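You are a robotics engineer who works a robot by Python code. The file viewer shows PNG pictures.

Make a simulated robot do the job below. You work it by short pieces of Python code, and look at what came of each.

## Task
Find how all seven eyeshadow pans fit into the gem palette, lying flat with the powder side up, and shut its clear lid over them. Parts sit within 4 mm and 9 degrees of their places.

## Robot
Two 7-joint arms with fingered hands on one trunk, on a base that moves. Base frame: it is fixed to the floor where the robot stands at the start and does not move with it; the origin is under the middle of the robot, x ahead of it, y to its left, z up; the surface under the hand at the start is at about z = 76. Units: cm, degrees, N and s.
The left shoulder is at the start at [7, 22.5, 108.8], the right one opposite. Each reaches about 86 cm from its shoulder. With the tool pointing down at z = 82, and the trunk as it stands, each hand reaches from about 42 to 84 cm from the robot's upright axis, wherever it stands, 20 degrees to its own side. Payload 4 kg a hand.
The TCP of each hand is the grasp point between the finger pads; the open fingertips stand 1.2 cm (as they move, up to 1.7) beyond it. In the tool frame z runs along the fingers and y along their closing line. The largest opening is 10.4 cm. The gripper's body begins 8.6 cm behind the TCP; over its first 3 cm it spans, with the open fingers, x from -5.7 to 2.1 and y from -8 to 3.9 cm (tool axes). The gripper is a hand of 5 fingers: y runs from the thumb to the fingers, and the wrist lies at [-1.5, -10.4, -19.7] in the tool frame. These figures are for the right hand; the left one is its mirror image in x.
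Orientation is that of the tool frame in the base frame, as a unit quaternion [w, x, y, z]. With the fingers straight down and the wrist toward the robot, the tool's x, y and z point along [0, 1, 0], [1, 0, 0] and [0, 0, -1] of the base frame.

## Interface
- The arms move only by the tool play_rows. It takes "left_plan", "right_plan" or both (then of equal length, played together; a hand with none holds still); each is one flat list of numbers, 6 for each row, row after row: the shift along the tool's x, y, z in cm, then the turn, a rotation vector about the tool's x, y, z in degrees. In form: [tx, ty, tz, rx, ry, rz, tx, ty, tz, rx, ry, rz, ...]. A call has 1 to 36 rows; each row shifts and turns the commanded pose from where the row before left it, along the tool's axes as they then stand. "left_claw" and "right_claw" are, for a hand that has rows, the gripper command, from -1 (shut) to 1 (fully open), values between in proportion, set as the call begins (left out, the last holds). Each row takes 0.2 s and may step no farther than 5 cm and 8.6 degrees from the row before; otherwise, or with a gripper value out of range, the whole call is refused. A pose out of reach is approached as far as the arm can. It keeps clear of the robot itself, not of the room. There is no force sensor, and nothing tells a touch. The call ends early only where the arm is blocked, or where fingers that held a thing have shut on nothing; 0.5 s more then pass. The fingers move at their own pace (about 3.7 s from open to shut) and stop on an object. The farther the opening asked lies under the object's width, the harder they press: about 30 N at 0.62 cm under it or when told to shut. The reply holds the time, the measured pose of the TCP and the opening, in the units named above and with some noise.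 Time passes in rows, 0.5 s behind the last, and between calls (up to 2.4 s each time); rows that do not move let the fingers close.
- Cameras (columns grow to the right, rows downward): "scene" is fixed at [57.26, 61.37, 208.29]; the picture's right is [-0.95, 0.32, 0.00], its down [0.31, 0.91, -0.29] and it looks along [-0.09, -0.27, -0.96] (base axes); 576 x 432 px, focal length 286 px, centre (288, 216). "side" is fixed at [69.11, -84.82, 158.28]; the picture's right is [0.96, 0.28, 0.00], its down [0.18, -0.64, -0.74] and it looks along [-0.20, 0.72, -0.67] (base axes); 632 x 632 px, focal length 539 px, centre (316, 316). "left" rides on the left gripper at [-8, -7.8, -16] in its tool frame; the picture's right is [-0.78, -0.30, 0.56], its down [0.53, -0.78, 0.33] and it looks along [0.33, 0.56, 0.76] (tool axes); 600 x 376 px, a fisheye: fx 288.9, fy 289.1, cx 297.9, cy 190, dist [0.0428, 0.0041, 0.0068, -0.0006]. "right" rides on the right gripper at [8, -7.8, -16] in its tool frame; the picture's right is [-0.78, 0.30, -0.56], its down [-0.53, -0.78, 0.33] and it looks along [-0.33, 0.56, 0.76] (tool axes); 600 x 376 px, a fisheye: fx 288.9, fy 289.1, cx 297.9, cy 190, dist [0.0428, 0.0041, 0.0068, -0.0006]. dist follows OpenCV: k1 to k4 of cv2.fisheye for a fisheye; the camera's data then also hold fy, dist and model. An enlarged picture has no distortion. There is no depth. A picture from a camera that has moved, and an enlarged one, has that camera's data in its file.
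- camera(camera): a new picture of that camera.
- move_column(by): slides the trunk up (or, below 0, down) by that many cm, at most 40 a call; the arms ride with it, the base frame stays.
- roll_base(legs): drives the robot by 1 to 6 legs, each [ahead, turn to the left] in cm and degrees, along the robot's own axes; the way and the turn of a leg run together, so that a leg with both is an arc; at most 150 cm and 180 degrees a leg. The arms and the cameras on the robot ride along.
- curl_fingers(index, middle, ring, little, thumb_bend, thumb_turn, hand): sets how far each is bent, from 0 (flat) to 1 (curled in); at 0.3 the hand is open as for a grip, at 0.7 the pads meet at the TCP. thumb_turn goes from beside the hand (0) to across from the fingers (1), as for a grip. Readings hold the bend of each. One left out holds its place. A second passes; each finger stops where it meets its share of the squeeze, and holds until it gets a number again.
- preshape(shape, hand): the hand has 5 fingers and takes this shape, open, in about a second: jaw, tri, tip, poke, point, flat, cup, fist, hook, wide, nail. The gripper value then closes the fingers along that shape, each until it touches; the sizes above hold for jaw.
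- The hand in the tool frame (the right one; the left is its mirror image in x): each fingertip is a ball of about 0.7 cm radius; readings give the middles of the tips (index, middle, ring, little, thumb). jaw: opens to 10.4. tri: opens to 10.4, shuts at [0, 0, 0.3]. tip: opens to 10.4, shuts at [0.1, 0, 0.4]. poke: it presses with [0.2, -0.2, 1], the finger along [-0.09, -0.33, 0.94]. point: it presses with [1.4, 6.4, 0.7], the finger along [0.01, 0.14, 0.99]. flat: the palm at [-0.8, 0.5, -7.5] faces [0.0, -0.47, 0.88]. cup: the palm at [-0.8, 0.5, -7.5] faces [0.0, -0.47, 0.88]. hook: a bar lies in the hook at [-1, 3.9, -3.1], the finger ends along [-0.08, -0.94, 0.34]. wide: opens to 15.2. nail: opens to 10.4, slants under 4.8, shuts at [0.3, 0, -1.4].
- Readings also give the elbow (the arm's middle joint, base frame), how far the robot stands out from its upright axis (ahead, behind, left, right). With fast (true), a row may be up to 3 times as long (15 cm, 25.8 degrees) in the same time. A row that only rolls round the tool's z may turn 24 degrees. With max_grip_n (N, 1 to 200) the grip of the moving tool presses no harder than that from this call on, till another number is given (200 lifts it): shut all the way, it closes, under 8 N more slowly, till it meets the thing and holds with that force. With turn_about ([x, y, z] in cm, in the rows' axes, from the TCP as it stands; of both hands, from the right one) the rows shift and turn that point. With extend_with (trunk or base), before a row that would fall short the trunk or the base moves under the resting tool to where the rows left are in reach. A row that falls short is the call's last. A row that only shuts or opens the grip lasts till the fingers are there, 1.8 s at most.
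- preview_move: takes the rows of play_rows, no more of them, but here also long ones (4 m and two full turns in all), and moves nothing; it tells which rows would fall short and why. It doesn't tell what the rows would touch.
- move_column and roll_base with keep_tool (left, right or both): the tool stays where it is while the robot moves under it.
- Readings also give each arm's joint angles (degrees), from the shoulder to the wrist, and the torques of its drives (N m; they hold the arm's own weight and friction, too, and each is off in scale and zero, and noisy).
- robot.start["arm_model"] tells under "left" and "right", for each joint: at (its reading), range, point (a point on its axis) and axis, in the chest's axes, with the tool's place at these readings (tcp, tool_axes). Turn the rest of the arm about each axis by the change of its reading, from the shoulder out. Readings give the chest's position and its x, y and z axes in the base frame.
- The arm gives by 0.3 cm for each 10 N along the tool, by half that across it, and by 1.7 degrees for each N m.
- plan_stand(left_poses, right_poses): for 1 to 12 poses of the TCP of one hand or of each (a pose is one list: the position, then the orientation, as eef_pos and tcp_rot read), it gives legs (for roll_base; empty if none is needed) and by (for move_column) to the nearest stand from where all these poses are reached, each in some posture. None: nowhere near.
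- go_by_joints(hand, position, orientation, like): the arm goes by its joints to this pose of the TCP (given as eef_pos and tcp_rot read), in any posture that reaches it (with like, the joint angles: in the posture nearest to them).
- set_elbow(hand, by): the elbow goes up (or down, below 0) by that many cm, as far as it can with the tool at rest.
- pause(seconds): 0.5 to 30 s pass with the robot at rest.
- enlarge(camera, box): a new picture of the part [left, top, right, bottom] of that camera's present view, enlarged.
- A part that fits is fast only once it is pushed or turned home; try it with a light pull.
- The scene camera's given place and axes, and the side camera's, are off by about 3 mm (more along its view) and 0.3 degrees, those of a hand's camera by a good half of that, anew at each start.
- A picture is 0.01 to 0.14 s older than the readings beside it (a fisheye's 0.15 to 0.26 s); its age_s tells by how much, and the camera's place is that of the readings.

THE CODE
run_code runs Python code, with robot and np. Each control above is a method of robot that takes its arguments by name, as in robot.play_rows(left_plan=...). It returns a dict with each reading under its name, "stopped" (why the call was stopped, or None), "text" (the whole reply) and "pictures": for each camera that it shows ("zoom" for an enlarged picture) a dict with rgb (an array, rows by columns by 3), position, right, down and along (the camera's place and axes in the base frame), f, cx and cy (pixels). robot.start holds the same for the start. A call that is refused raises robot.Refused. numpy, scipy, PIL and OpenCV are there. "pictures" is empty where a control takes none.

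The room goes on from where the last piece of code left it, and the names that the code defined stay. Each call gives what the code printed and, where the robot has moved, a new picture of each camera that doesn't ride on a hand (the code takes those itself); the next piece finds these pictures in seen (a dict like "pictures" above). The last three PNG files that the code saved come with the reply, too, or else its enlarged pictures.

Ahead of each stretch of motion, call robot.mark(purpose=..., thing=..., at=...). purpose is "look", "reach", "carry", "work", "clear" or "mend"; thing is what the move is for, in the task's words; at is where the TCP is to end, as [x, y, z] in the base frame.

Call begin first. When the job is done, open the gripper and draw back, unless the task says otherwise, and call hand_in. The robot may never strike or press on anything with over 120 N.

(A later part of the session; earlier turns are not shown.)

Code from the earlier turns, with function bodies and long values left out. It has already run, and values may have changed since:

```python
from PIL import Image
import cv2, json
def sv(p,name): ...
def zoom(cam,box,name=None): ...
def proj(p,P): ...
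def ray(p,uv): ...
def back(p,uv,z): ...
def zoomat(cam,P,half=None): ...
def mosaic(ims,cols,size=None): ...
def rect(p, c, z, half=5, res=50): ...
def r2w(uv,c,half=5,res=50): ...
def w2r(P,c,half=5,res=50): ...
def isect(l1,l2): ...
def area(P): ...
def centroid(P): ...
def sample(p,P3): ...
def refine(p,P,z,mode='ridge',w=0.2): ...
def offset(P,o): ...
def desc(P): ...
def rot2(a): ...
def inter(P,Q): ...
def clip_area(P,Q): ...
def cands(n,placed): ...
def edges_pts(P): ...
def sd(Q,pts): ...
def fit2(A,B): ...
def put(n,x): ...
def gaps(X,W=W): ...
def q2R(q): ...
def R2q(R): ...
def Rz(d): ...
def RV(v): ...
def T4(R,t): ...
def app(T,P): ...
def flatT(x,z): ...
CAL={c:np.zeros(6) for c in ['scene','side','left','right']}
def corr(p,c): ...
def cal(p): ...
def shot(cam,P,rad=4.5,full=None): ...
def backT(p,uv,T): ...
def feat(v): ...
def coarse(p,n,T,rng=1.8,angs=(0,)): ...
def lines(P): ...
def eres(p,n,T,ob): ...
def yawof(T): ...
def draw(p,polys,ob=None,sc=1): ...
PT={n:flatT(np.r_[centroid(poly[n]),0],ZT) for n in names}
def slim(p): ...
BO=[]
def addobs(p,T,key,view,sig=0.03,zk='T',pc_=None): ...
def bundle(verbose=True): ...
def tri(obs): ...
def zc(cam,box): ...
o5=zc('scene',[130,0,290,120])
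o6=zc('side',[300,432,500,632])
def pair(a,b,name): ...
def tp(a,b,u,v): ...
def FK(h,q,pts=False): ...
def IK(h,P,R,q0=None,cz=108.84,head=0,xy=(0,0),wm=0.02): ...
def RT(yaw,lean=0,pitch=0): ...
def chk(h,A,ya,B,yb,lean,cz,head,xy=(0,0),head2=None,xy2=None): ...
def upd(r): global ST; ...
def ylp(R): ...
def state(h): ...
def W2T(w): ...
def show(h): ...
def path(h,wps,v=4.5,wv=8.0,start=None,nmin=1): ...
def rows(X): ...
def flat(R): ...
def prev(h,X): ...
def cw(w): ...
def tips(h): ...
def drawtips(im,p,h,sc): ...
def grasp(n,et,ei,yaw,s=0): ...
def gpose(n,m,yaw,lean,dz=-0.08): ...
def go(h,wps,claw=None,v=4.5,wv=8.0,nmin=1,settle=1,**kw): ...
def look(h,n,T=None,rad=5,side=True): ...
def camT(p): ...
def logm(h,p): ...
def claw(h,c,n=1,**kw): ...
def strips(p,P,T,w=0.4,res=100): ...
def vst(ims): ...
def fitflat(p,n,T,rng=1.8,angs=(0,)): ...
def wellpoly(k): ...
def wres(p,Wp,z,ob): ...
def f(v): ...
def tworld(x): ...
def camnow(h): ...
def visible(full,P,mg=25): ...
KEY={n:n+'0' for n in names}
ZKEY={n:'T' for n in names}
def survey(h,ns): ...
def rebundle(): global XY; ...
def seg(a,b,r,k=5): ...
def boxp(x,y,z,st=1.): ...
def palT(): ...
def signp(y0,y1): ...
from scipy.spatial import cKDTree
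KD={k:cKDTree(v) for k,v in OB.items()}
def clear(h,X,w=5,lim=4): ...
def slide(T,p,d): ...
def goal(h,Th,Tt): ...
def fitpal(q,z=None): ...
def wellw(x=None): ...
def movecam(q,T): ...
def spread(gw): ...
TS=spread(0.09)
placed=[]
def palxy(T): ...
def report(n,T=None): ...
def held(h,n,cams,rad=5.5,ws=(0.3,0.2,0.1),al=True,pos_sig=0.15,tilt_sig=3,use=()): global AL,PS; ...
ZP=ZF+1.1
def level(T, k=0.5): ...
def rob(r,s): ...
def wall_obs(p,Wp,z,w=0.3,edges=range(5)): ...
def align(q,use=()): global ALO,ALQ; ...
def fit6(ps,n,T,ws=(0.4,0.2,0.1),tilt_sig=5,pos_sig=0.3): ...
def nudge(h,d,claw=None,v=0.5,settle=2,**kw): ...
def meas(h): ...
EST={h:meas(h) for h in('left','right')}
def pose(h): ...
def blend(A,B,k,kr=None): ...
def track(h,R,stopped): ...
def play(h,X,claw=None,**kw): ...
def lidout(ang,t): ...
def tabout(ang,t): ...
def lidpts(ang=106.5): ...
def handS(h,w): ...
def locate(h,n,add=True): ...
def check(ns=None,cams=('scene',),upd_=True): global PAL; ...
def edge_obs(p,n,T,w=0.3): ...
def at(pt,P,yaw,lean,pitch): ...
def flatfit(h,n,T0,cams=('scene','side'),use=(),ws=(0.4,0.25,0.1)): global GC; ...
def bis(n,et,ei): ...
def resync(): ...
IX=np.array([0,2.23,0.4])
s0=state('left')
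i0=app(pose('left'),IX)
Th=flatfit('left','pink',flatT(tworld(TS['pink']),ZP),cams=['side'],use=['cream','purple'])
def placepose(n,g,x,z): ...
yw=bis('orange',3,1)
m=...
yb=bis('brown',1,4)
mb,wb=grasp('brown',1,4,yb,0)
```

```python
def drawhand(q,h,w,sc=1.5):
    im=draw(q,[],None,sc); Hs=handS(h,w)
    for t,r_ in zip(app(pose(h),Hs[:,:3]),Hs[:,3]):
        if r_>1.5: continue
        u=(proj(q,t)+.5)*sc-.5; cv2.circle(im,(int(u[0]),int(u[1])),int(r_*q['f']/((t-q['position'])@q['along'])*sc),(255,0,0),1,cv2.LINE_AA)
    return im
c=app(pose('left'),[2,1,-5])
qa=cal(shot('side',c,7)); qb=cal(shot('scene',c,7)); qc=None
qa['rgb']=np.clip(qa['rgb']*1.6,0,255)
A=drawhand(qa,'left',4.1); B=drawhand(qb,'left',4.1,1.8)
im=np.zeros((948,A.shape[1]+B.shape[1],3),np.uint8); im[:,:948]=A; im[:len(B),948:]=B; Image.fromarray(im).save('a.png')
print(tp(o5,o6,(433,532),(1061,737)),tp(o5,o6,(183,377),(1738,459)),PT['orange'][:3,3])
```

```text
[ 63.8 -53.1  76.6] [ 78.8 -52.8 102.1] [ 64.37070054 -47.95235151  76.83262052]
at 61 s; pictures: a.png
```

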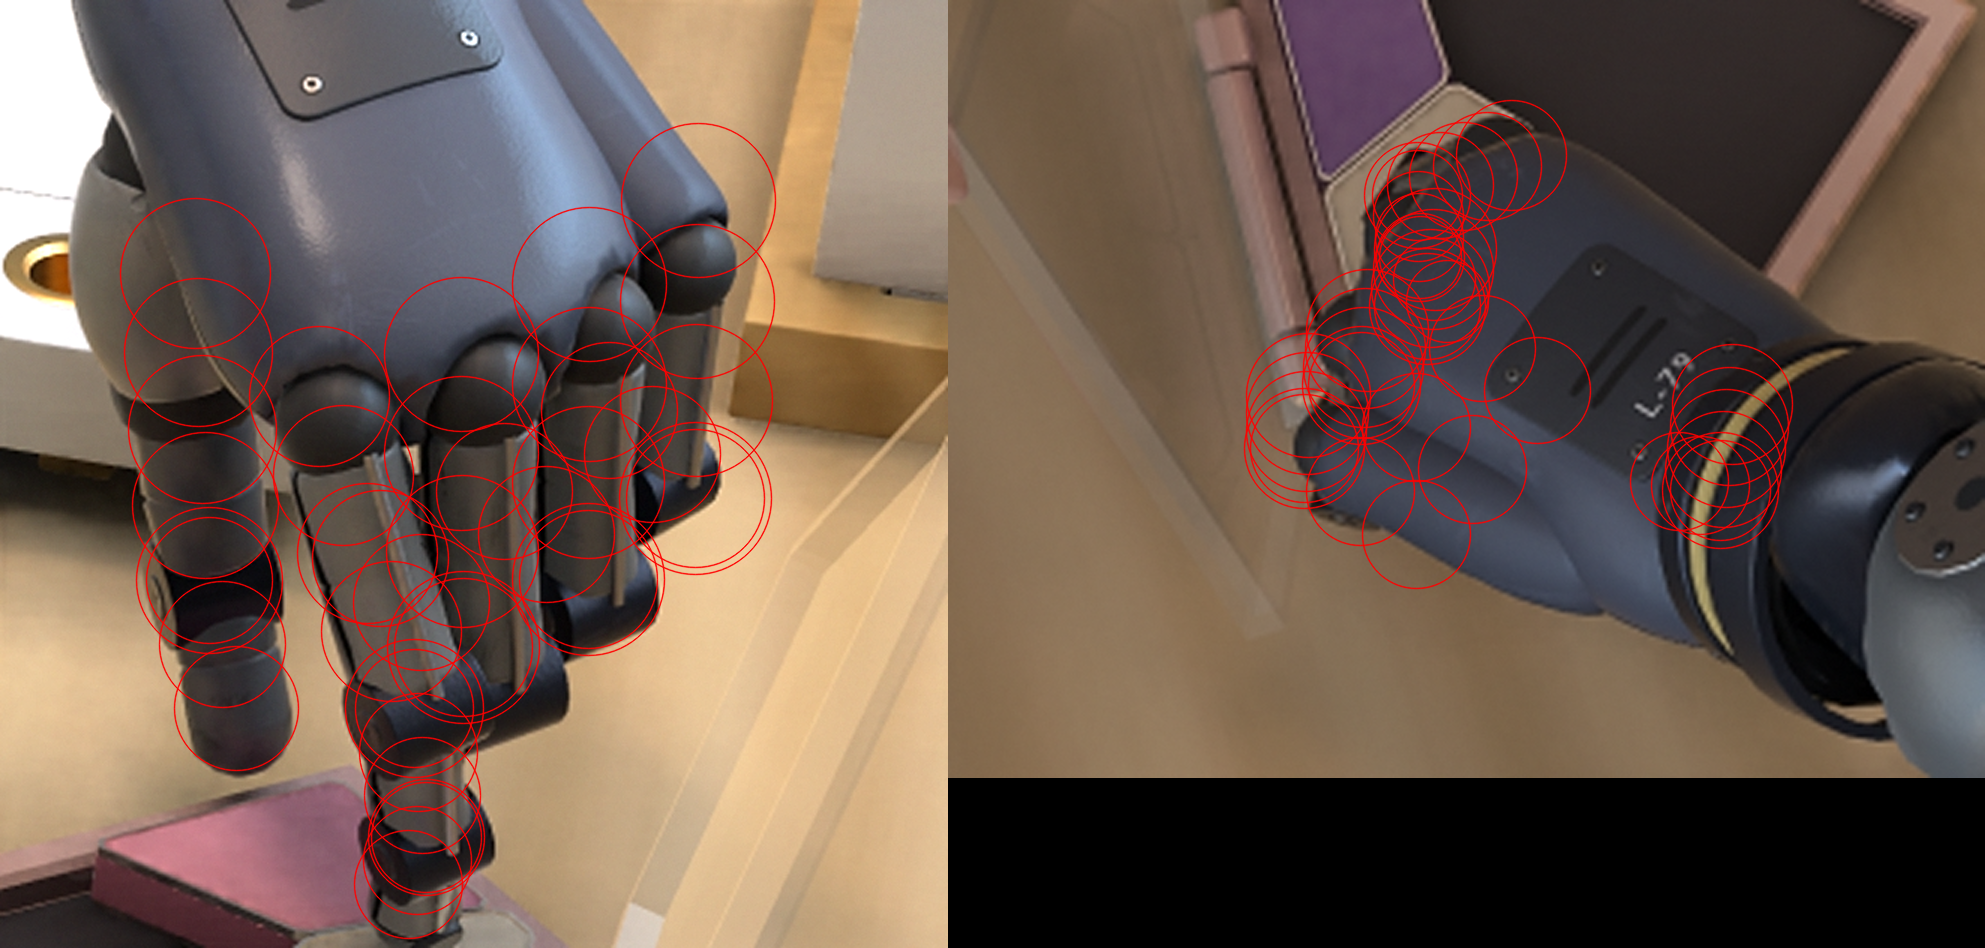

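```python
_hs=handS
def handS(h,w):
    L=_hs(h,w); k=(np.abs(np.abs(L[:,0])-4.7)<1e-6); L[k,0]*=4.35/4.7; L[k,1]-=0.7; L[k,3]=0.9; return L
KD['sign2']=cKDTree(signp(-52.95,-92)+[.2,0,0])
m,w=grasp('orange',3,1,yw,-0.25)
g=gpose('orange',m,yw,-3,0.02)+[0,0.08,0,0,0,0]; clear('right',[g,g+[0,0,2,0,0,0]],4.1); clear('right',placepose('orange',g,tworld(TS['orange']),ZP+0.95),4.1)
robot.mark(purpose='reach',thing='orange eyeshadow pan',at=g[:3].tolist())
upd(robot.preshape(shape='tip',hand='right')); EST['right']=meas('right')
s0=state('left')
XR=path('right',[[60,-37,92,-65,-2],[61.5,-43,85,yw+2,-3]],v=3.5)
XL=path('left',[s0+[-.5,0,1.5,0,0,0],[56,40,86,-45,-4,0],[49,38,96,-25,0,0]],v=4,nmin=len(XR)-1); print(len(XL),len(XR))
clear('left',XL,4.2); clear('right',XR,6); r1=prev('left',XL); r2=prev('right',XR)
def play2(XL,XR,**kw):
    RL,RR=rows(XL),rows(XR); r=upd(robot.play_rows(left_plan=flat(RL),right_plan=flat(RR),**kw)); track('left',RL,r['stopped']); track('right',RR,r['stopped']); show('left'); show('right')
if 'every row' in r1['text'] and 'every row' in r2['text']:
    play2(XL,XR,right_claw=cw(4.15))
    upd(robot.roll_base(legs=[[0,17]],keep_tool='right')); resync()
    check(); report('pink')
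    T=locate('right','orange'); look('right','orange',rad=8)
```

```text
edge 3 at 2.84 of 4.27 off normal 1.4
 edge 1 at 1.59 of 2.44 off normal 1.4
 width 3.32 mid [-0.23 -0.18]
clearance {'sign2': (0.3, 0, [0.0, 4.0, -3.0]), 'gold': (2.2, 0, [-3.0, 1.0, -4.0])}
clearance {'lid': (0.7, 0, [-4.0, 2.0, -4.0])}
11 11
clearance {'lid': (1.7, 0, [4.0, 2.0, -4.0])}
clearance {}
every row is in reach
left fingertips at the last pose, as now bent (base frame): [[51.5, 36.8, 95.6], [49.0, 38.9, 100.8], [49.4, 40.5, 101.5], [49.7, 41.6, 102.2], [46.2, 39.2, 95.7]]
every row is in reach
right fingertips at the last pose, as now bent (base frame): [[62.4, -48.7, 84.7], [60.4, -42.9, 89.5], [58.7, -42.7, 90.2], [57.5, -42.7, 90.5], [60.7, -37.1, 84.8]]
left [ 48.93  37.98  96.   -25.02  -0.12   0.11] w 4.03 tips [0.06, 2.76, 0.41] [-0.01, -2.93, 0.33] q [47.4, 138.4, -65.8, 118.2, 132.3, -36.2, -28.9] chest [0.03, -0.11, 108.81] t 64.8
right [ 61.52 -42.99  84.96 -81.54  -3.04   0.04] w 4.03 tips [0.06, 2.82, 0.46] [0.03, -2.87, 0.33] q [79.9, 2.6, -72.3, 40.0, 33.3, -90.9, 91.4] chest [0.03, -0.11, 108.81] t 64.8
[-0.34, 0.25, -8.1]
left [35.82 50.54 95.89 -7.95 -0.24  0.1 ] w 4.03 tips [0.06, 2.76, 0.41] [-0.01, -2.93, 0.33] q [48.1, 138.2, -66.0, 118.2, 131.8, -36.4, -28.3] chest [0.02, -0.12, 108.78] t 68.2
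right [ 61.55 -43.03  84.96 -81.4   -3.22  -0.01] w 4.03 tips [0.06, 2.82, 0.46] [0.03, -2.87, 0.33] q [73.9, 34.3, -68.8, 70.1, 36.2, -102.0, 100.4] chest [0.02, -0.12, 108.78] t 68.2
pal scene [64.639 34.09 ] -2.65 [31  9  0  2 31] 94
scene cream [-0.005 -0.011] 0.0 (0.038, 0.009, [28, 2, 16, 18, 13, 22], 103)
scene purple [ 0. -0.] -0.0 (0.053, 0.005, [15, 17, 10, 29, 22], 93)
scene pink [ 0.006 -0.004] -0.1 (0.045, 0.007, [26, 20, 27, 30], 103)
pink off target [-0.01 -0.21] 0.6 gaps {'e0-brown?': [-0.13, -0.09], 'e1-cream': [0.06, 0.03], 'e2-W': [0.16, 0.22], 'e3-W': [0.19, 0.22]}
right orange [-0.257 -0.027] 0.07 (0.034, 0.001, [22, 17, 27, 29], 95)
at 68 s; pictures: scene, side, c.png, a.png
```

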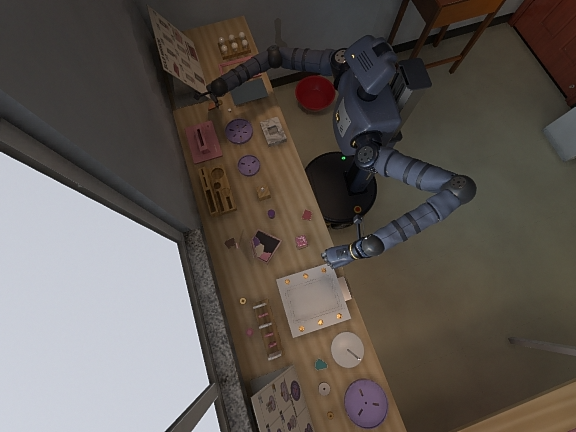

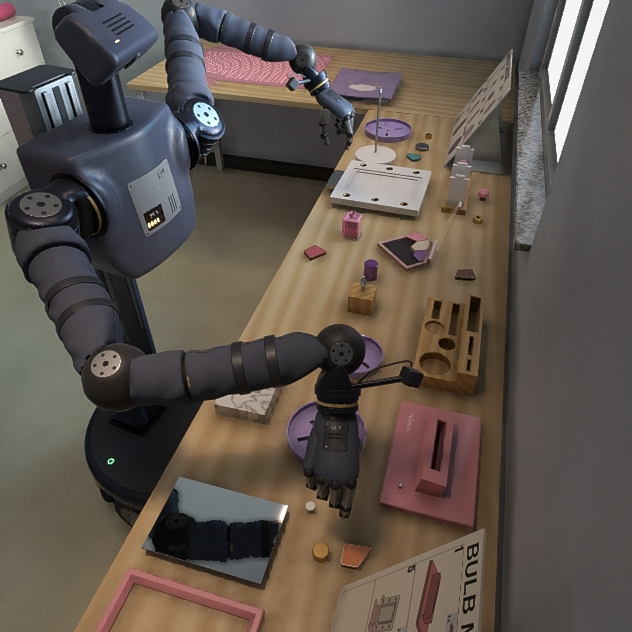

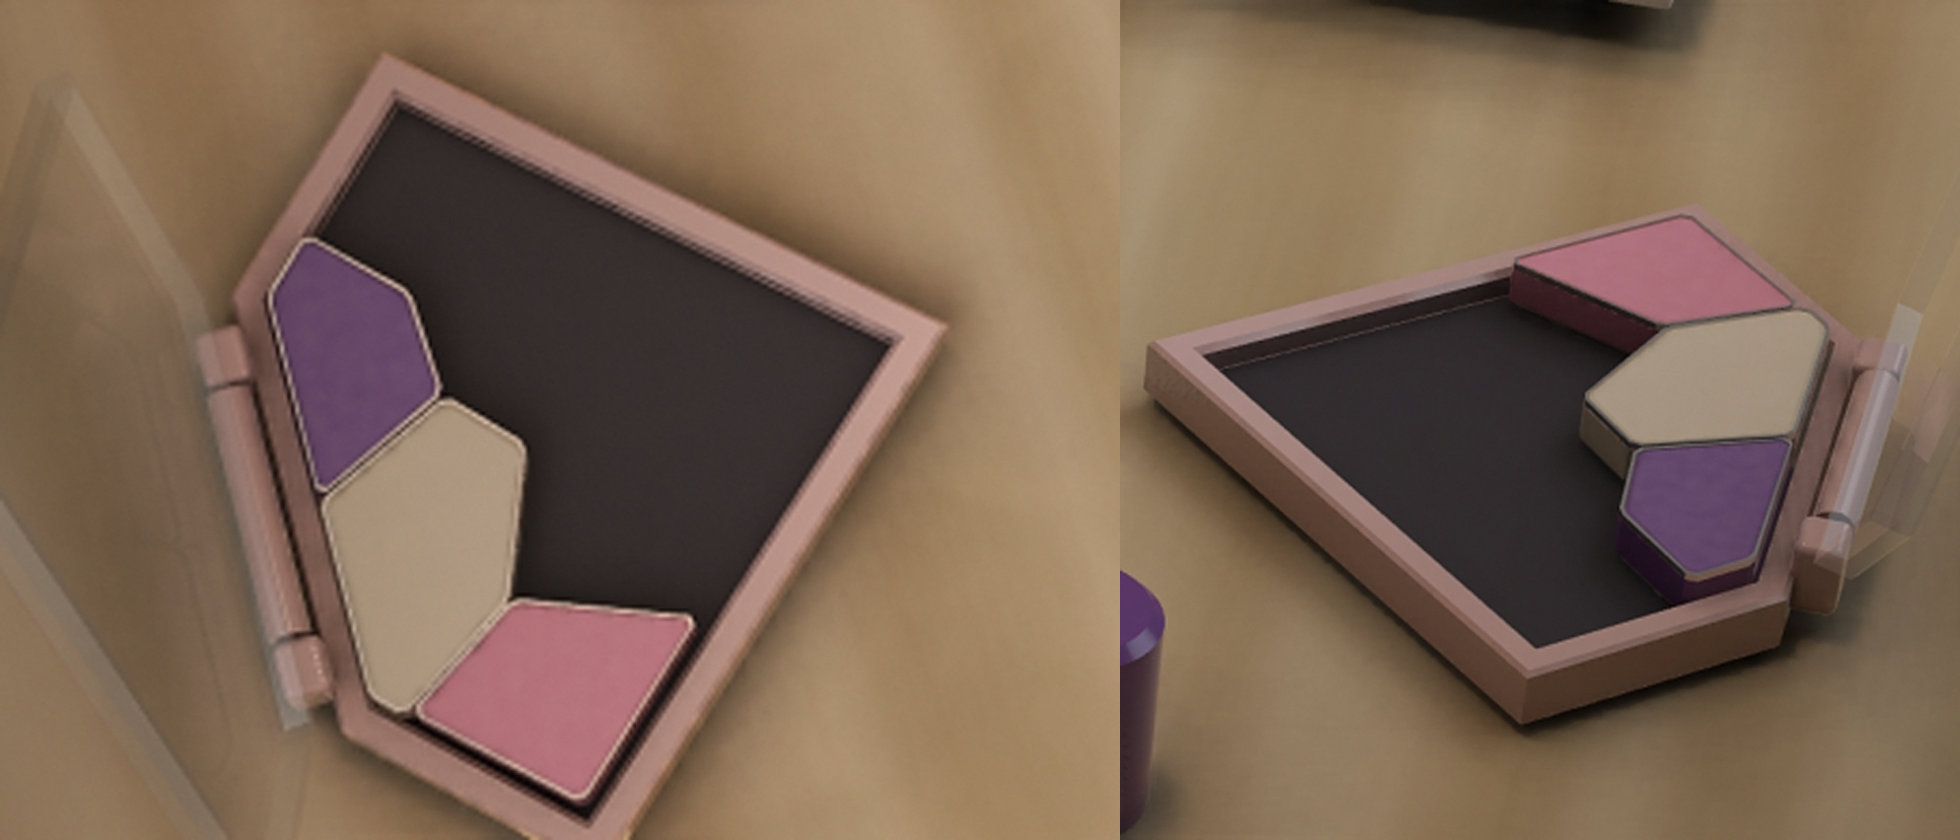

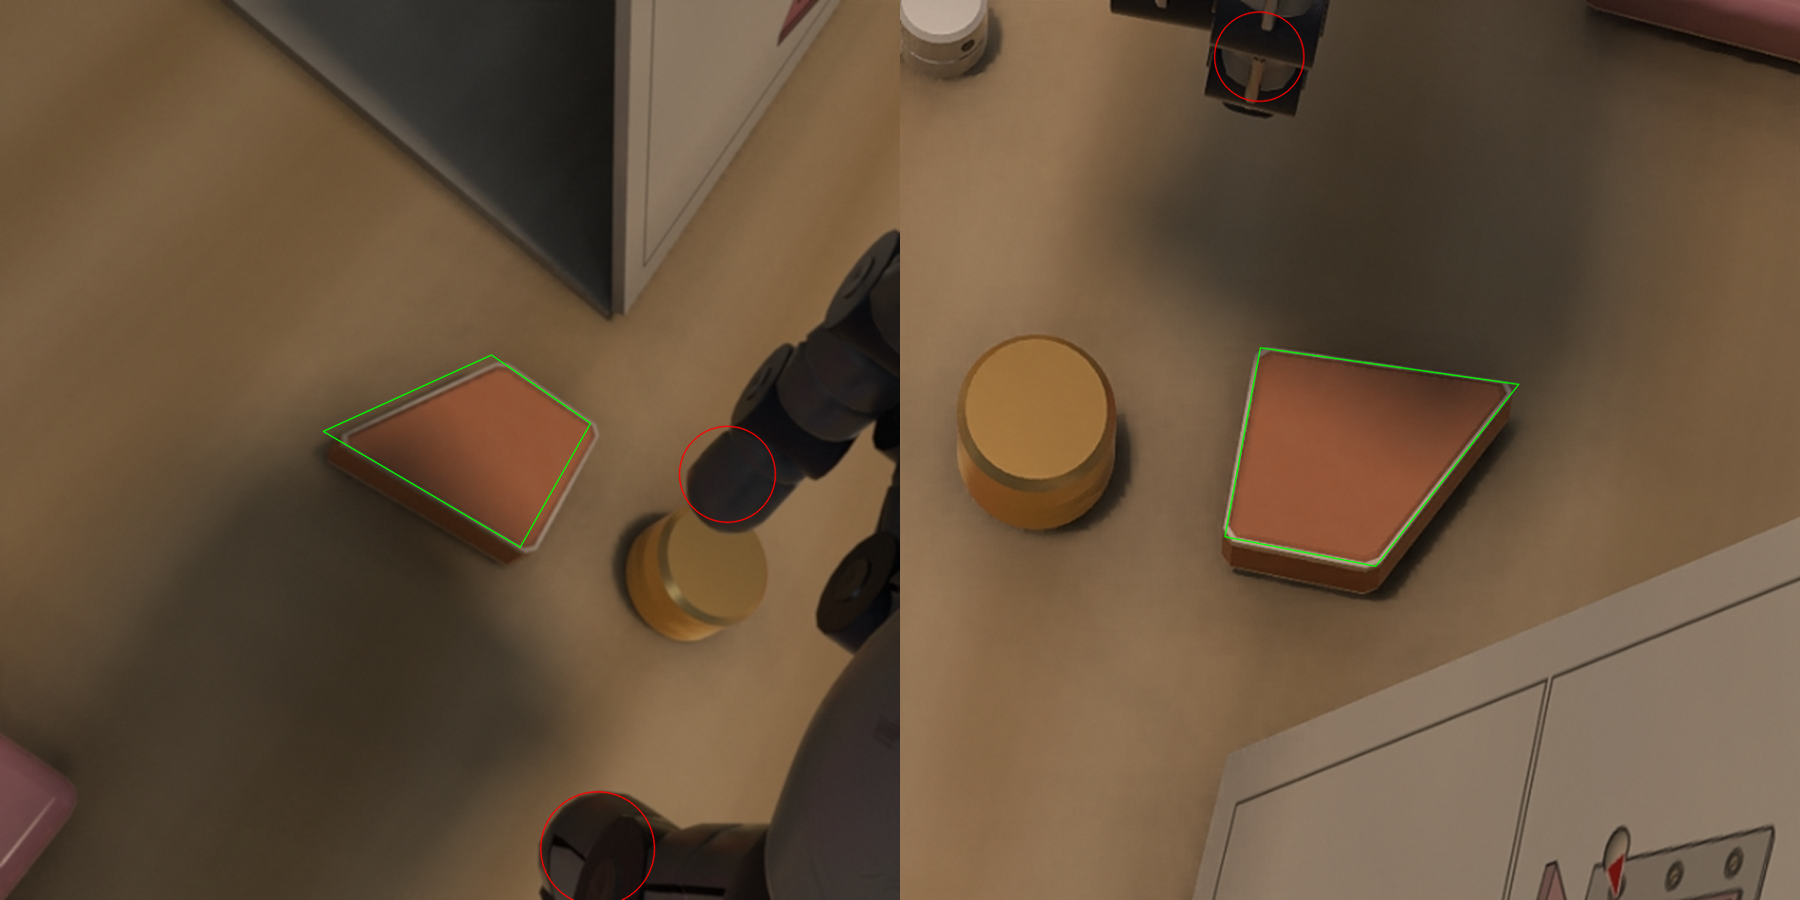

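```python
BO.pop()
X=path('right',[g+[-.3,0.6,3.5,0,0,0],g+[0,0.1,1.3,0,0,0]],v=2.5); clear('right',X,4.1)
play('right',np.vstack([X,X[-1:]]))
T=locate('right','orange',False); p,s=look('right','orange',rad=7)
```

```text
clearance {'sign2': (0.7, 6, [0.0, 4.0, -1.0]), 'gold': (3.2, 6, [0.0, -3.0, 0.0])}
right [ 64.13 -48.09  78.5  -83.56  -2.92   0.07] w 4.03 tips [0.06, 2.82, 0.46] [0.03, -2.87, 0.33] q [70.9, 29.7, -68.8, 51.0, 33.2, -88.7, 95.9] chest [0.03, -0.11, 108.78] t 69.8
right orange [-0.28  -0.103] -0.38 (0.026, 0.003, [22, 17, 27, 29], 95)
at 70 s; pictures: scene, side, a.png
```

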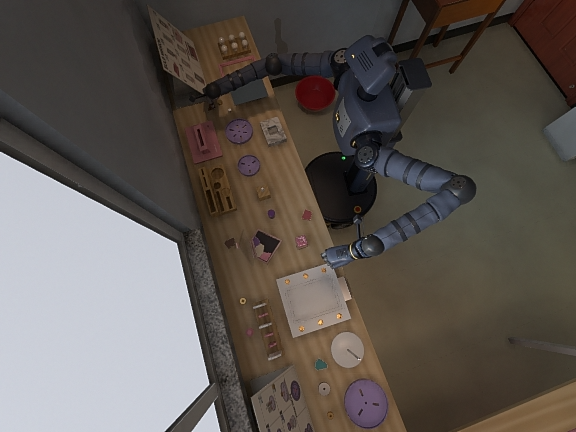

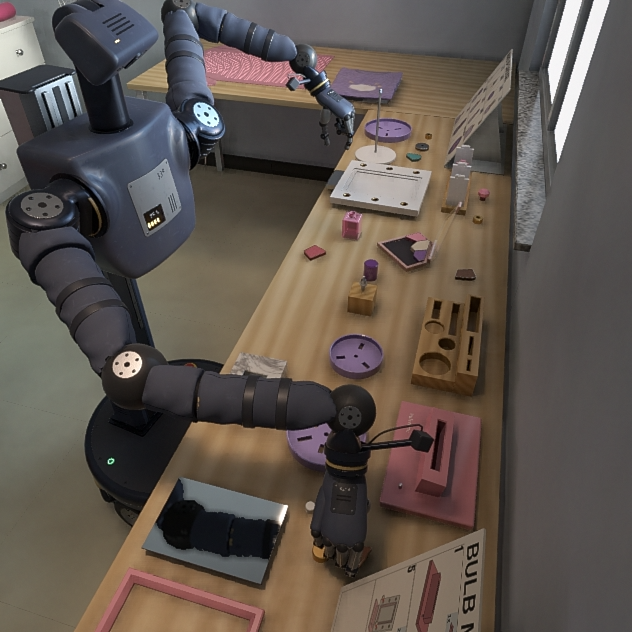

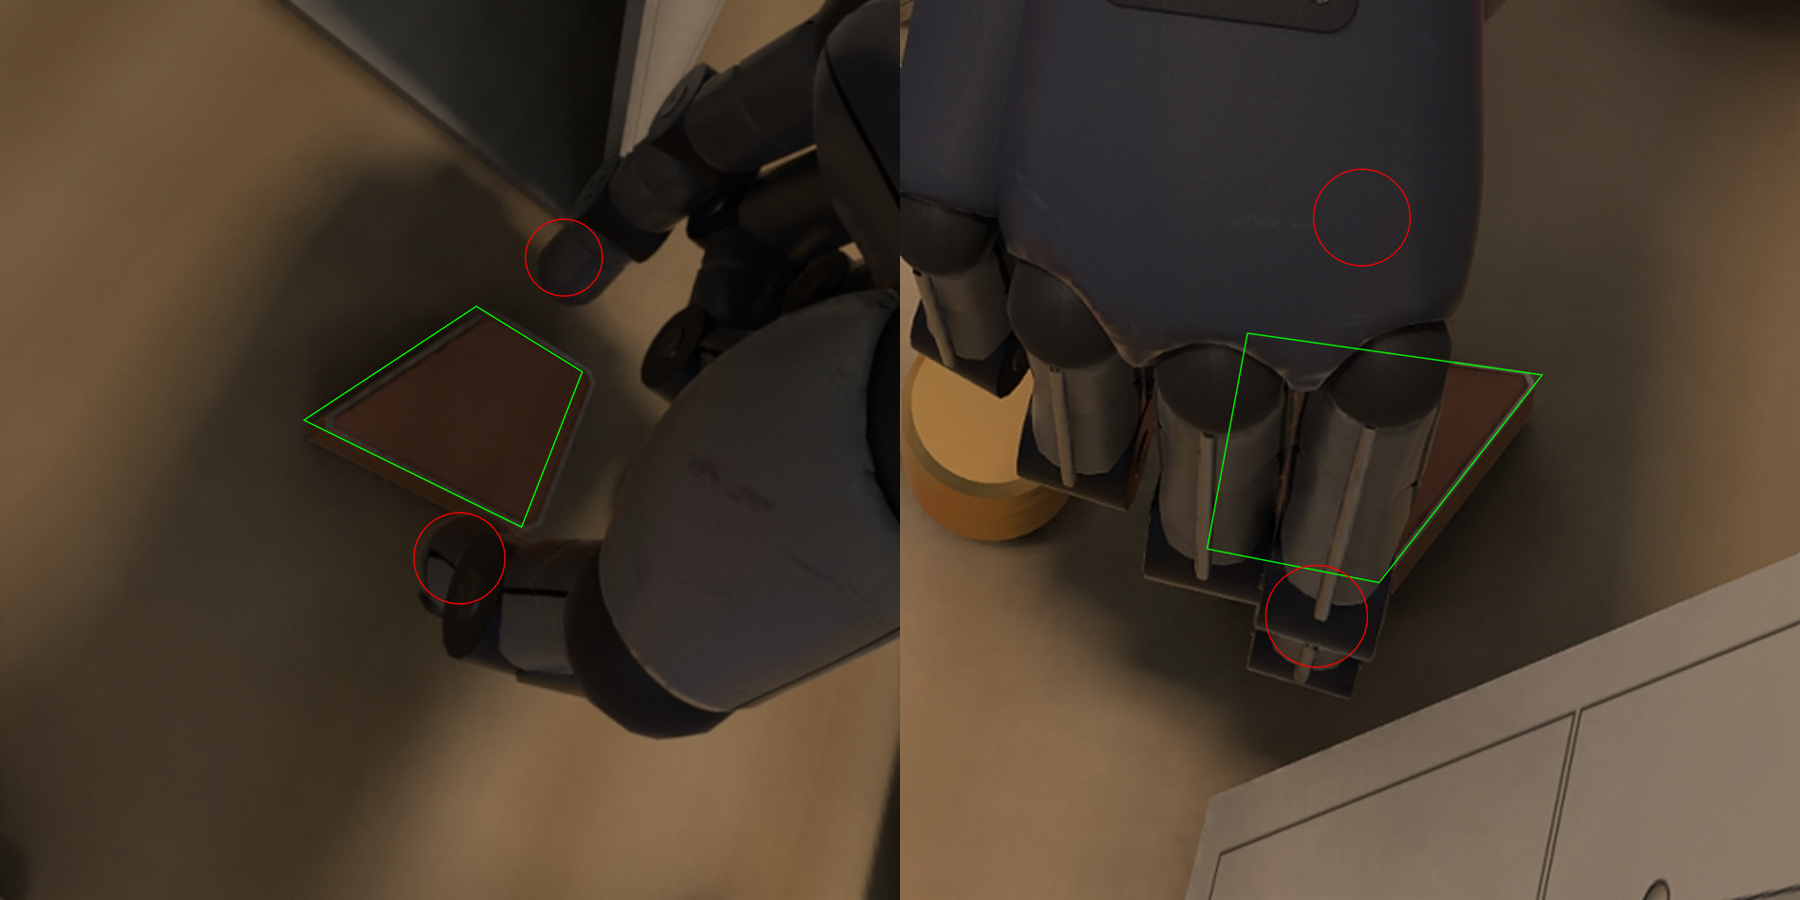

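```python
CAL['right']=CAL['right']+[-0.22,-0.06,0,0,0,0]
T=locate('right','orange',False)
go('right',[g],v=0.9,settle=0)
claw('right',-1,max_grip_n=8)
p=shot('right',PT['orange'][:3,3],5); Th,obs=fit6([cal(p)],'orange',PT['orange'],pos_sig=0.05); GC=np.linalg.inv(camT(cal(p)))@Th
robot.mark(purpose='carry',thing='orange eyeshadow pan',at=placepose('orange',g,tworld(TS['orange']),ZP+0.95)[:3].tolist())
s0=state('right'); go('right',[s0+[-.1,.1,1.5,0,0,0],s0+[-2,3,5,5,0,0]],v=2)
Th=held('right','orange',[],al=False,pos_sig=0.1,ws=(0.4,0.3,0.2,0.1))
```

```text
right orange [-0.045 -0.017] -0.37 (0.033, 0.003, [22, 16, 27, 29], 95)
right [ 64.12 -48.18  77.21 -83.56  -3.     0.  ] w 4.03 tips [0.06, 2.82, 0.46] [0.03, -2.87, 0.33] q [70.1, 28.9, -68.9, 49.1, 32.7, -87.1, 96.0] chest [0.03, -0.11, 108.78] t 70.9
right [ 64.12 -48.18  77.21 -83.56  -3.     0.  ] w 3.04 tips [0.06, 2.2, 0.46] [0.04, -2.32, 0.21] q [70.1, 28.9, -68.9, 49.2, 32.7, -87.1, 96.0] chest [0.03, -0.11, 108.78] t 72.2
fit orange [ 64.491 -48.     76.83 ] yaw 1.02 normal [1.2 0. ] d 0.006 res [('right', 0.006, [22, 17, 27, 26])]
right [ 62.09 -45.17  82.28 -78.54  -2.92   0.02] w 2.88 tips [0.06, 2.2, 0.46] [0.01, -2.38, 0.25] q [72.2, 35.4, -69.7, 67.0, 35.8, -95.8, 97.0] chest [0.04, -0.1, 108.73] t 73.8
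predicted [ 62.399 -44.921  81.939] 5.93 [1.3 0.4]
fit orange [ 62.375 -44.937  81.916] yaw 4.49 normal [2.4 1.1] d 0.012 res [('right', 0.006, [22, 17, 27, 29])]
at 74 s; pictures: scene, side, a.png
```

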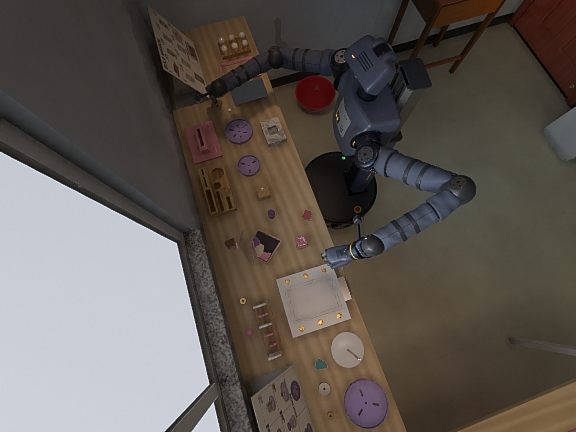

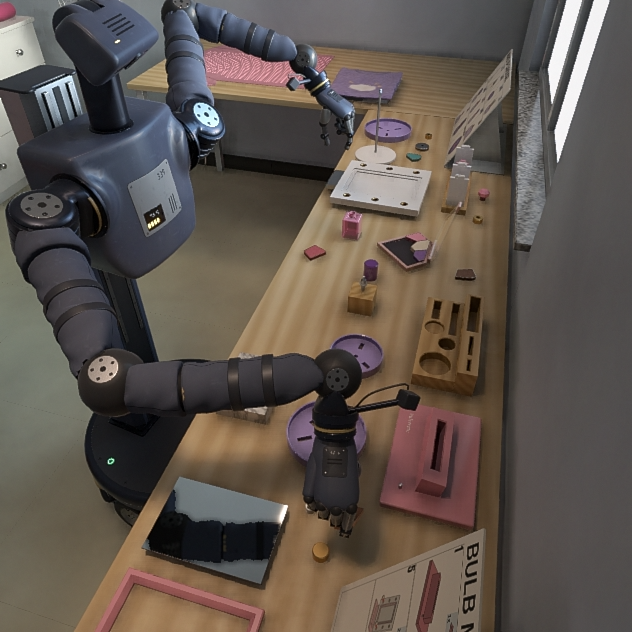

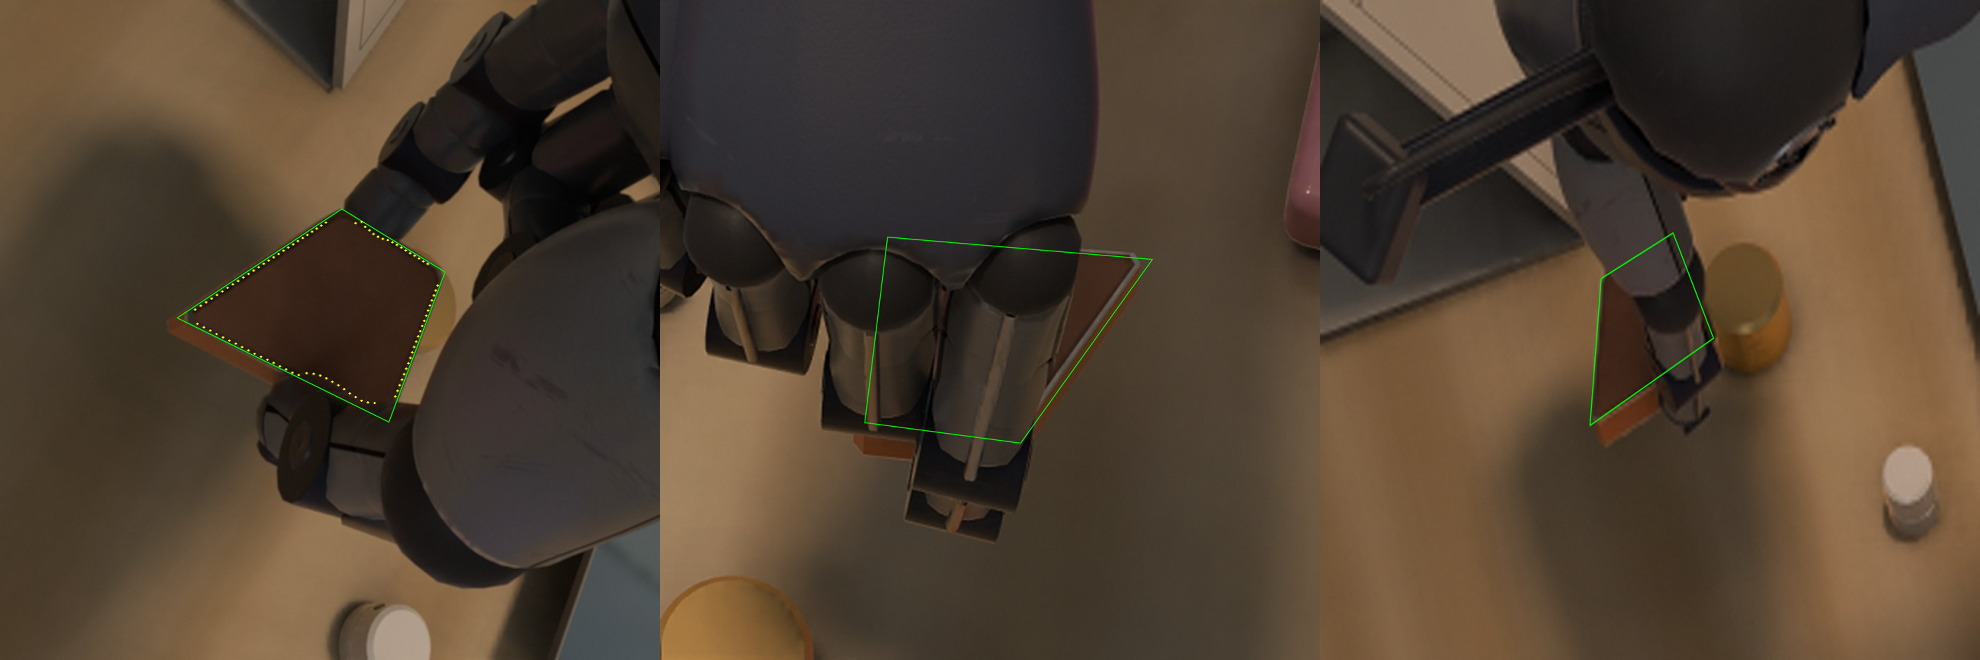

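```python
GC=np.linalg.inv(camT(PS['right']))@Th
w_=Rz(-68)@np.array([55,24,89.5])
X=path('right',[np.r_[w_,44-68,-3,0]],v=3); clear('right',X,3); r=prev('right',X)
if 'every row' in r['text']:
    play('right',X)
    upd(robot.roll_base(legs=[[0,68]])); resync()
    Th=held('right','orange',['scene'],al=False,pos_sig=0.1)
    g=goal('right',level(Th),flatT(tworld(TS['orange']),ZP+1.0)); print(g); clear('right',g,4)
    X=path('right',[g+[-1,-1,3.5,0,0,0],g+[-.1,-.1,0.7,0,0,-2]],v=2.5); clear('right',X,3.2); prev('right',X)
    sv(robot.camera(camera='left')['pictures']['left'],'b.png')
```

```text
clearance {'gold': (3.9, 0, [0.0, 2.0, 0.0])}
every row is in reach
right fingertips at the last pose, as now bent (base frame): [[44.8, -42.8, 89.1], [42.1, -42.9, 95.2], [41.3, -44.4, 95.9], [40.7, -45.5, 96.3], [40.8, -41.1, 89.2]]
right [ 42.91 -41.98  89.52 -23.97  -2.96   0.01] w 2.77 tips [0.06, 2.2, 0.46] [-0.04, -2.2, 0.24] q [64.9, 80.9, -62.4, 125.0, 57.4, -73.6, 63.3] chest [0.05, -0.11, 108.78] t 76.1
[-0.06, 0.29, 60.0]
left [-33.54  52.15  95.92  60.09  -0.11   0.03] w 4.03 tips [0.06, 2.76, 0.41] [-0.01, -2.93, 0.33] q [48.1, 138.1, -66.1, 118.2, 131.7, -36.3, -28.3] chest [0.02, -0.12, 108.78] t 79.4
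right [55.09 24.06 89.55 44.06 -2.88 -0.03] w 2.89 tips [0.06, 2.2, 0.46] [0.09, -2.22, 0.2] q [64.9, 80.9, -62.3, 124.9, 57.4, -73.7, 63.3] chest [0.02, -0.12, 108.78] t 79.4
predicted [54.617 24.221 89.042] 127.04 [-2.   1.2]
fit orange [54.615 24.293 89.121] yaw 127.54 normal [0.2 1.7] d 0.013 res [('right', 0.006, [22, 17, 27, 29]), ('scene', 0.007, [0, 8, 0, 19])]
[61.00191459 28.50342425 79.18257619 44.08268526 -3.402625   -0.70856013]
clearance {'lid': (0.5, 0, [-4.0, 2.0, -4.0])}
clearance {'lid': (0.9, 7, [-4.0, 2.0, -4.0])}
every row is in reach
right fingertips at the last pose, as now bent (base frame): [[62.4, 29.8, 79.5], [61.3, 27.1, 85.5], [62.4, 25.8, 86.2], [63.1, 24.8, 86.5], [59.2, 26.9, 79.5]]
at 79 s; pictures: scene, side, a.png, b.png
```

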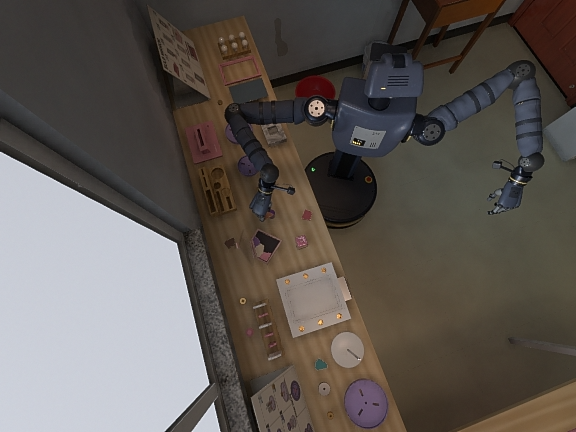

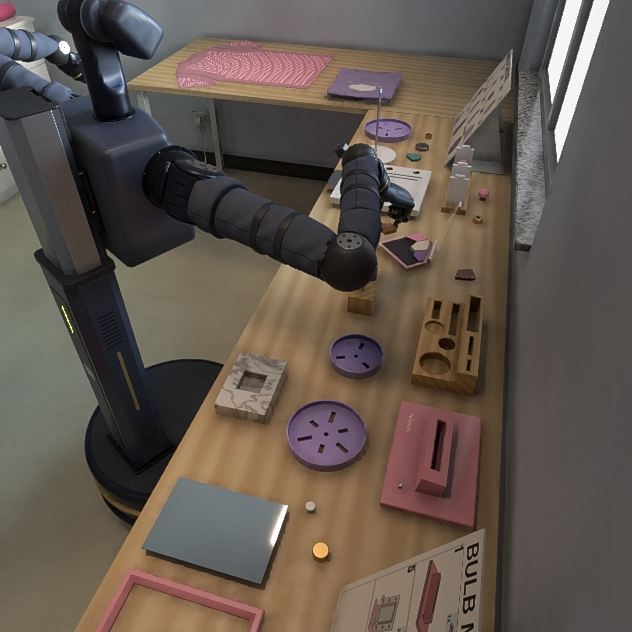

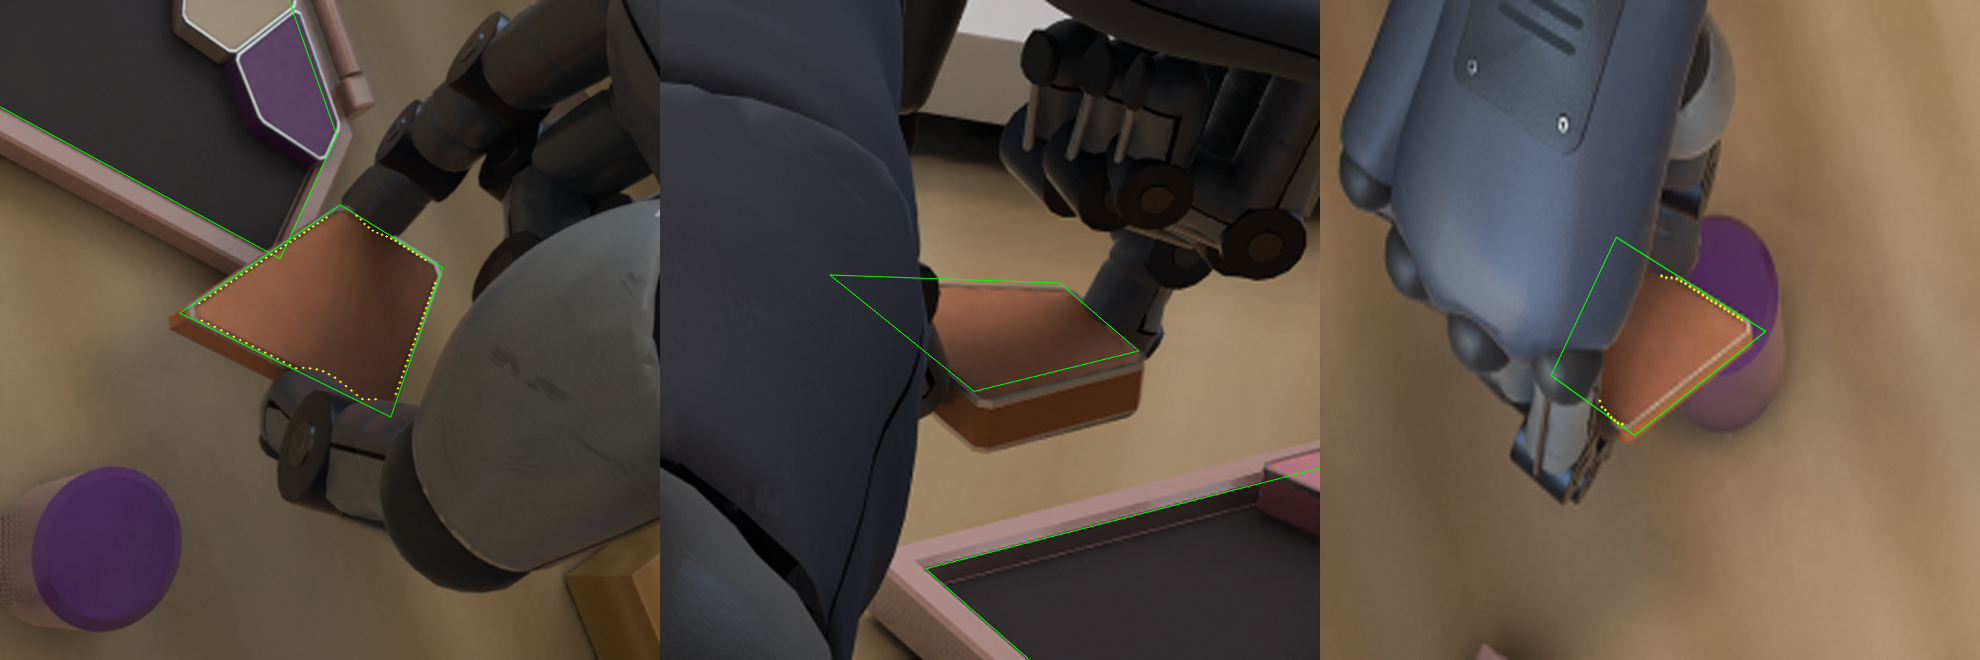

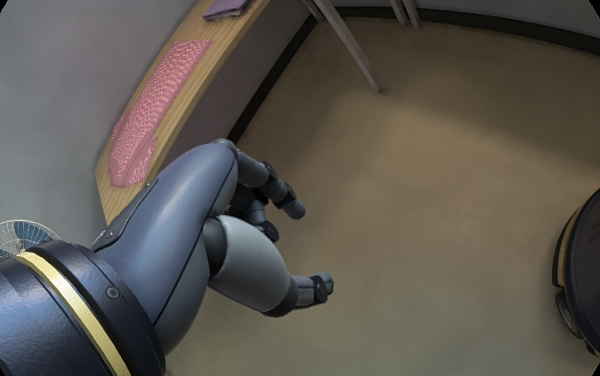

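```python
play('right',np.vstack([X,X[-1:],X[-1:]]))
Th=held('right','orange',['scene','side'],use=['cream','purple','pink']); report('orange',Th@T4(np.eye(3),[0,0,-1.0]))
```

```text
right [60.91 28.38 79.83 44.01 -3.45 -2.63] w 2.89 tips [0.06, 2.2, 0.46] [0.09, -2.22, 0.2] q [55.3, 72.8, -66.8, 108.2, 44.7, -57.8, 62.7] chest [0.02, -0.1, 108.78] t 81.3
align right [ 0.144 -0.194 -0.044  0.036 -0.003 -0.069] 0.015 [31  0  0  0 33]
predicted [60.654 28.365 79.308] 126.64 [-3.6 -1. ]
fit orange [60.656 28.432 79.392] yaw 127.25 normal [-0.9 -1.6] d 0.008 res [('right', 0.007, [22, 17, 27, 29]), ('scene', 0.011, [0, 6, 27, 22]), ('side', 0.008, [22, 17, 16, 8])]
orange off target [ 0.16 -0.28] -0.3 gaps {'e0-W': [-0.24, -0.29], 'e1-purple': [0.21, 0.24], 'e2-teal?': [0.42, 0.38], 'e3-W': [-0.05, -0.06]}
at 81 s; pictures: scene, side, a.png
```

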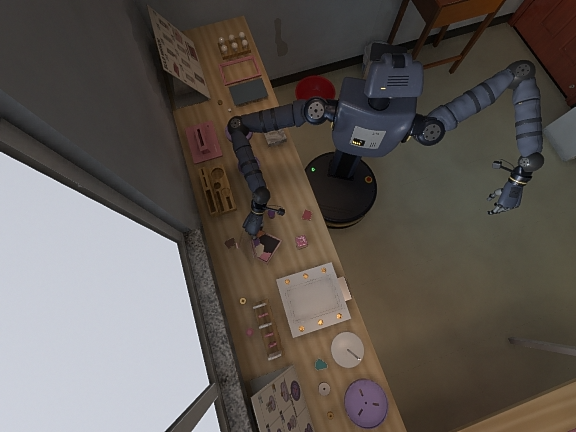

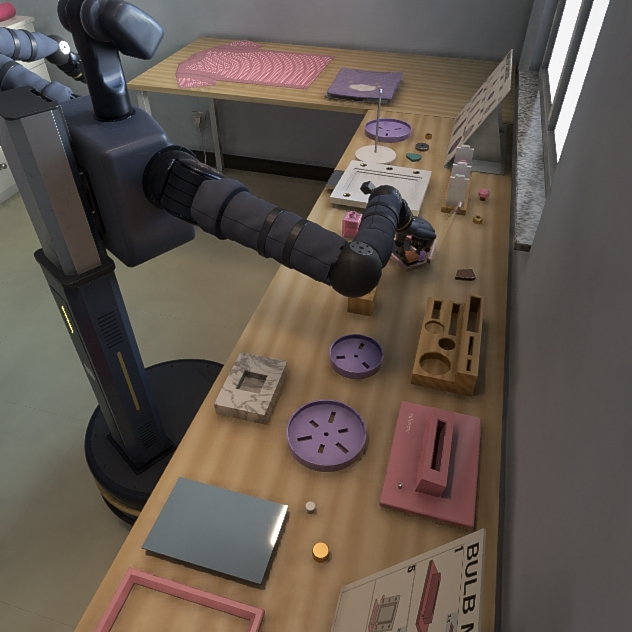

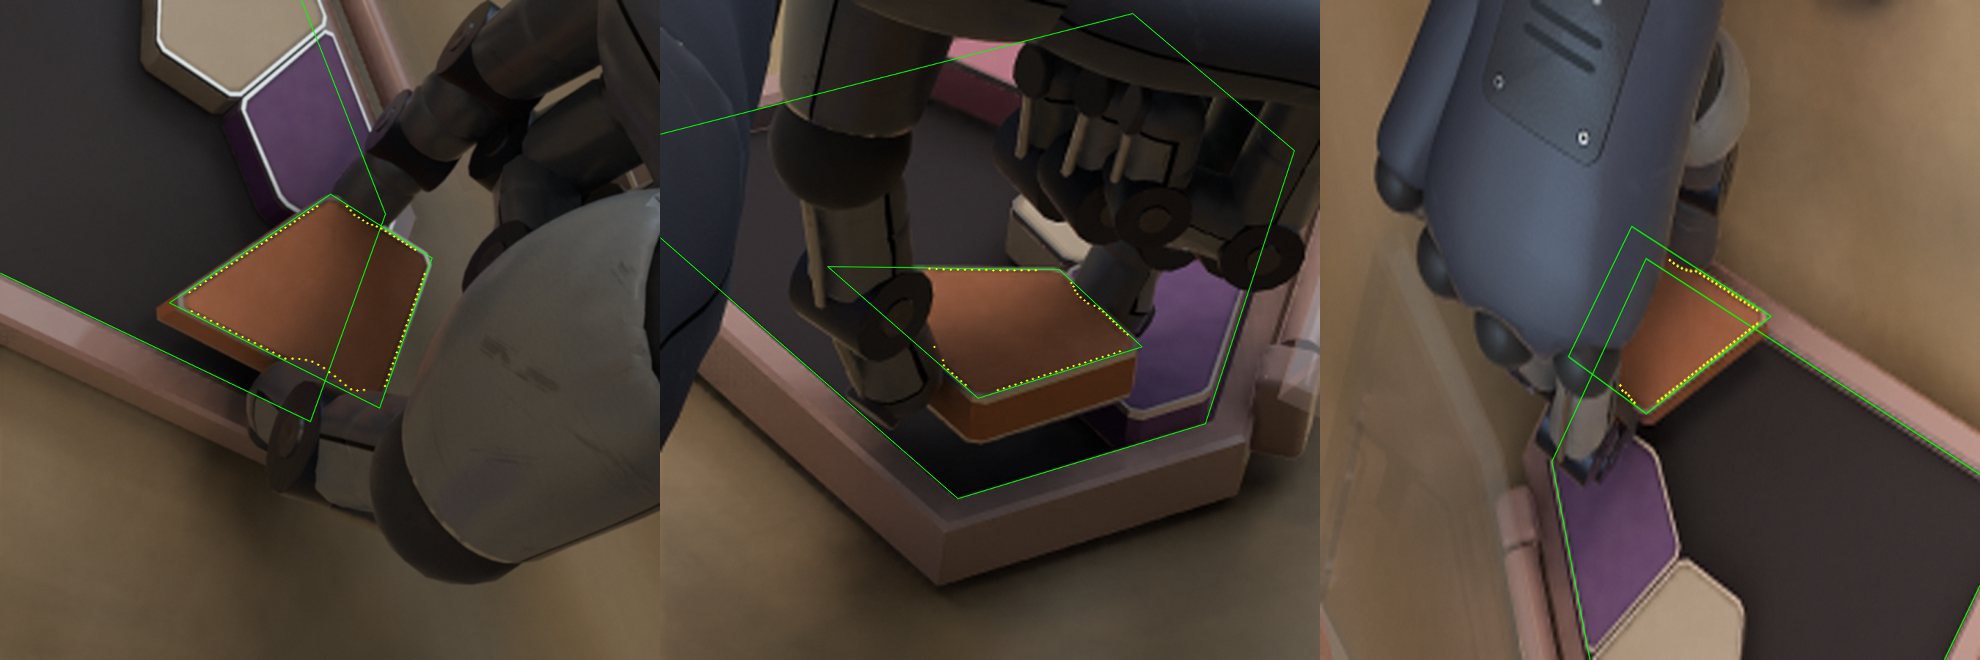

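```python
GC=np.linalg.inv(camT(PS['right']))@Th
nudge('right',[-0.15,0.29,-0.74,0.3],v=0.5)
Th=held('right','orange',['scene','side'],use=['cream','purple','pink']); report('orange',Th@T4(np.eye(3),[0,0,-1.0]))
```

```text
right [60.75 28.68 79.12 44.31 -3.45 -2.63] w 2.89 tips [0.06, 2.2, 0.46] [0.09, -2.22, 0.2] q [54.7, 72.1, -67.1, 107.6, 43.9, -57.1, 62.8] chest [0.0, -0.13, 108.79] t 82.7
align right [ 0.043 -0.173  0.04   0.011 -0.003 -0.04 ] 0.013 [29  0  0  0 33]
predicted [60.458 28.756 78.796] 127.73 [-0.9 -1.5]
fit orange [60.482 28.745 78.758] yaw 127.65 normal [-0.8 -1.5] d 0.002 res [('right', 0.006, [22, 17, 27, 29]), ('scene', 0.009, [0, 6, 27, 22]), ('side', 0.011, [22, 17, 16, 8])]
orange off target [-0.03  0.03] 0.1 gaps {'e0-W': [0.1, 0.08], 'e1-purple': [0.12, 0.17], 'e2-teal?': [0.06, 0.06], 'e3-W': [0.03, 0.05]}
at 83 s; pictures: scene, side, a.png
```

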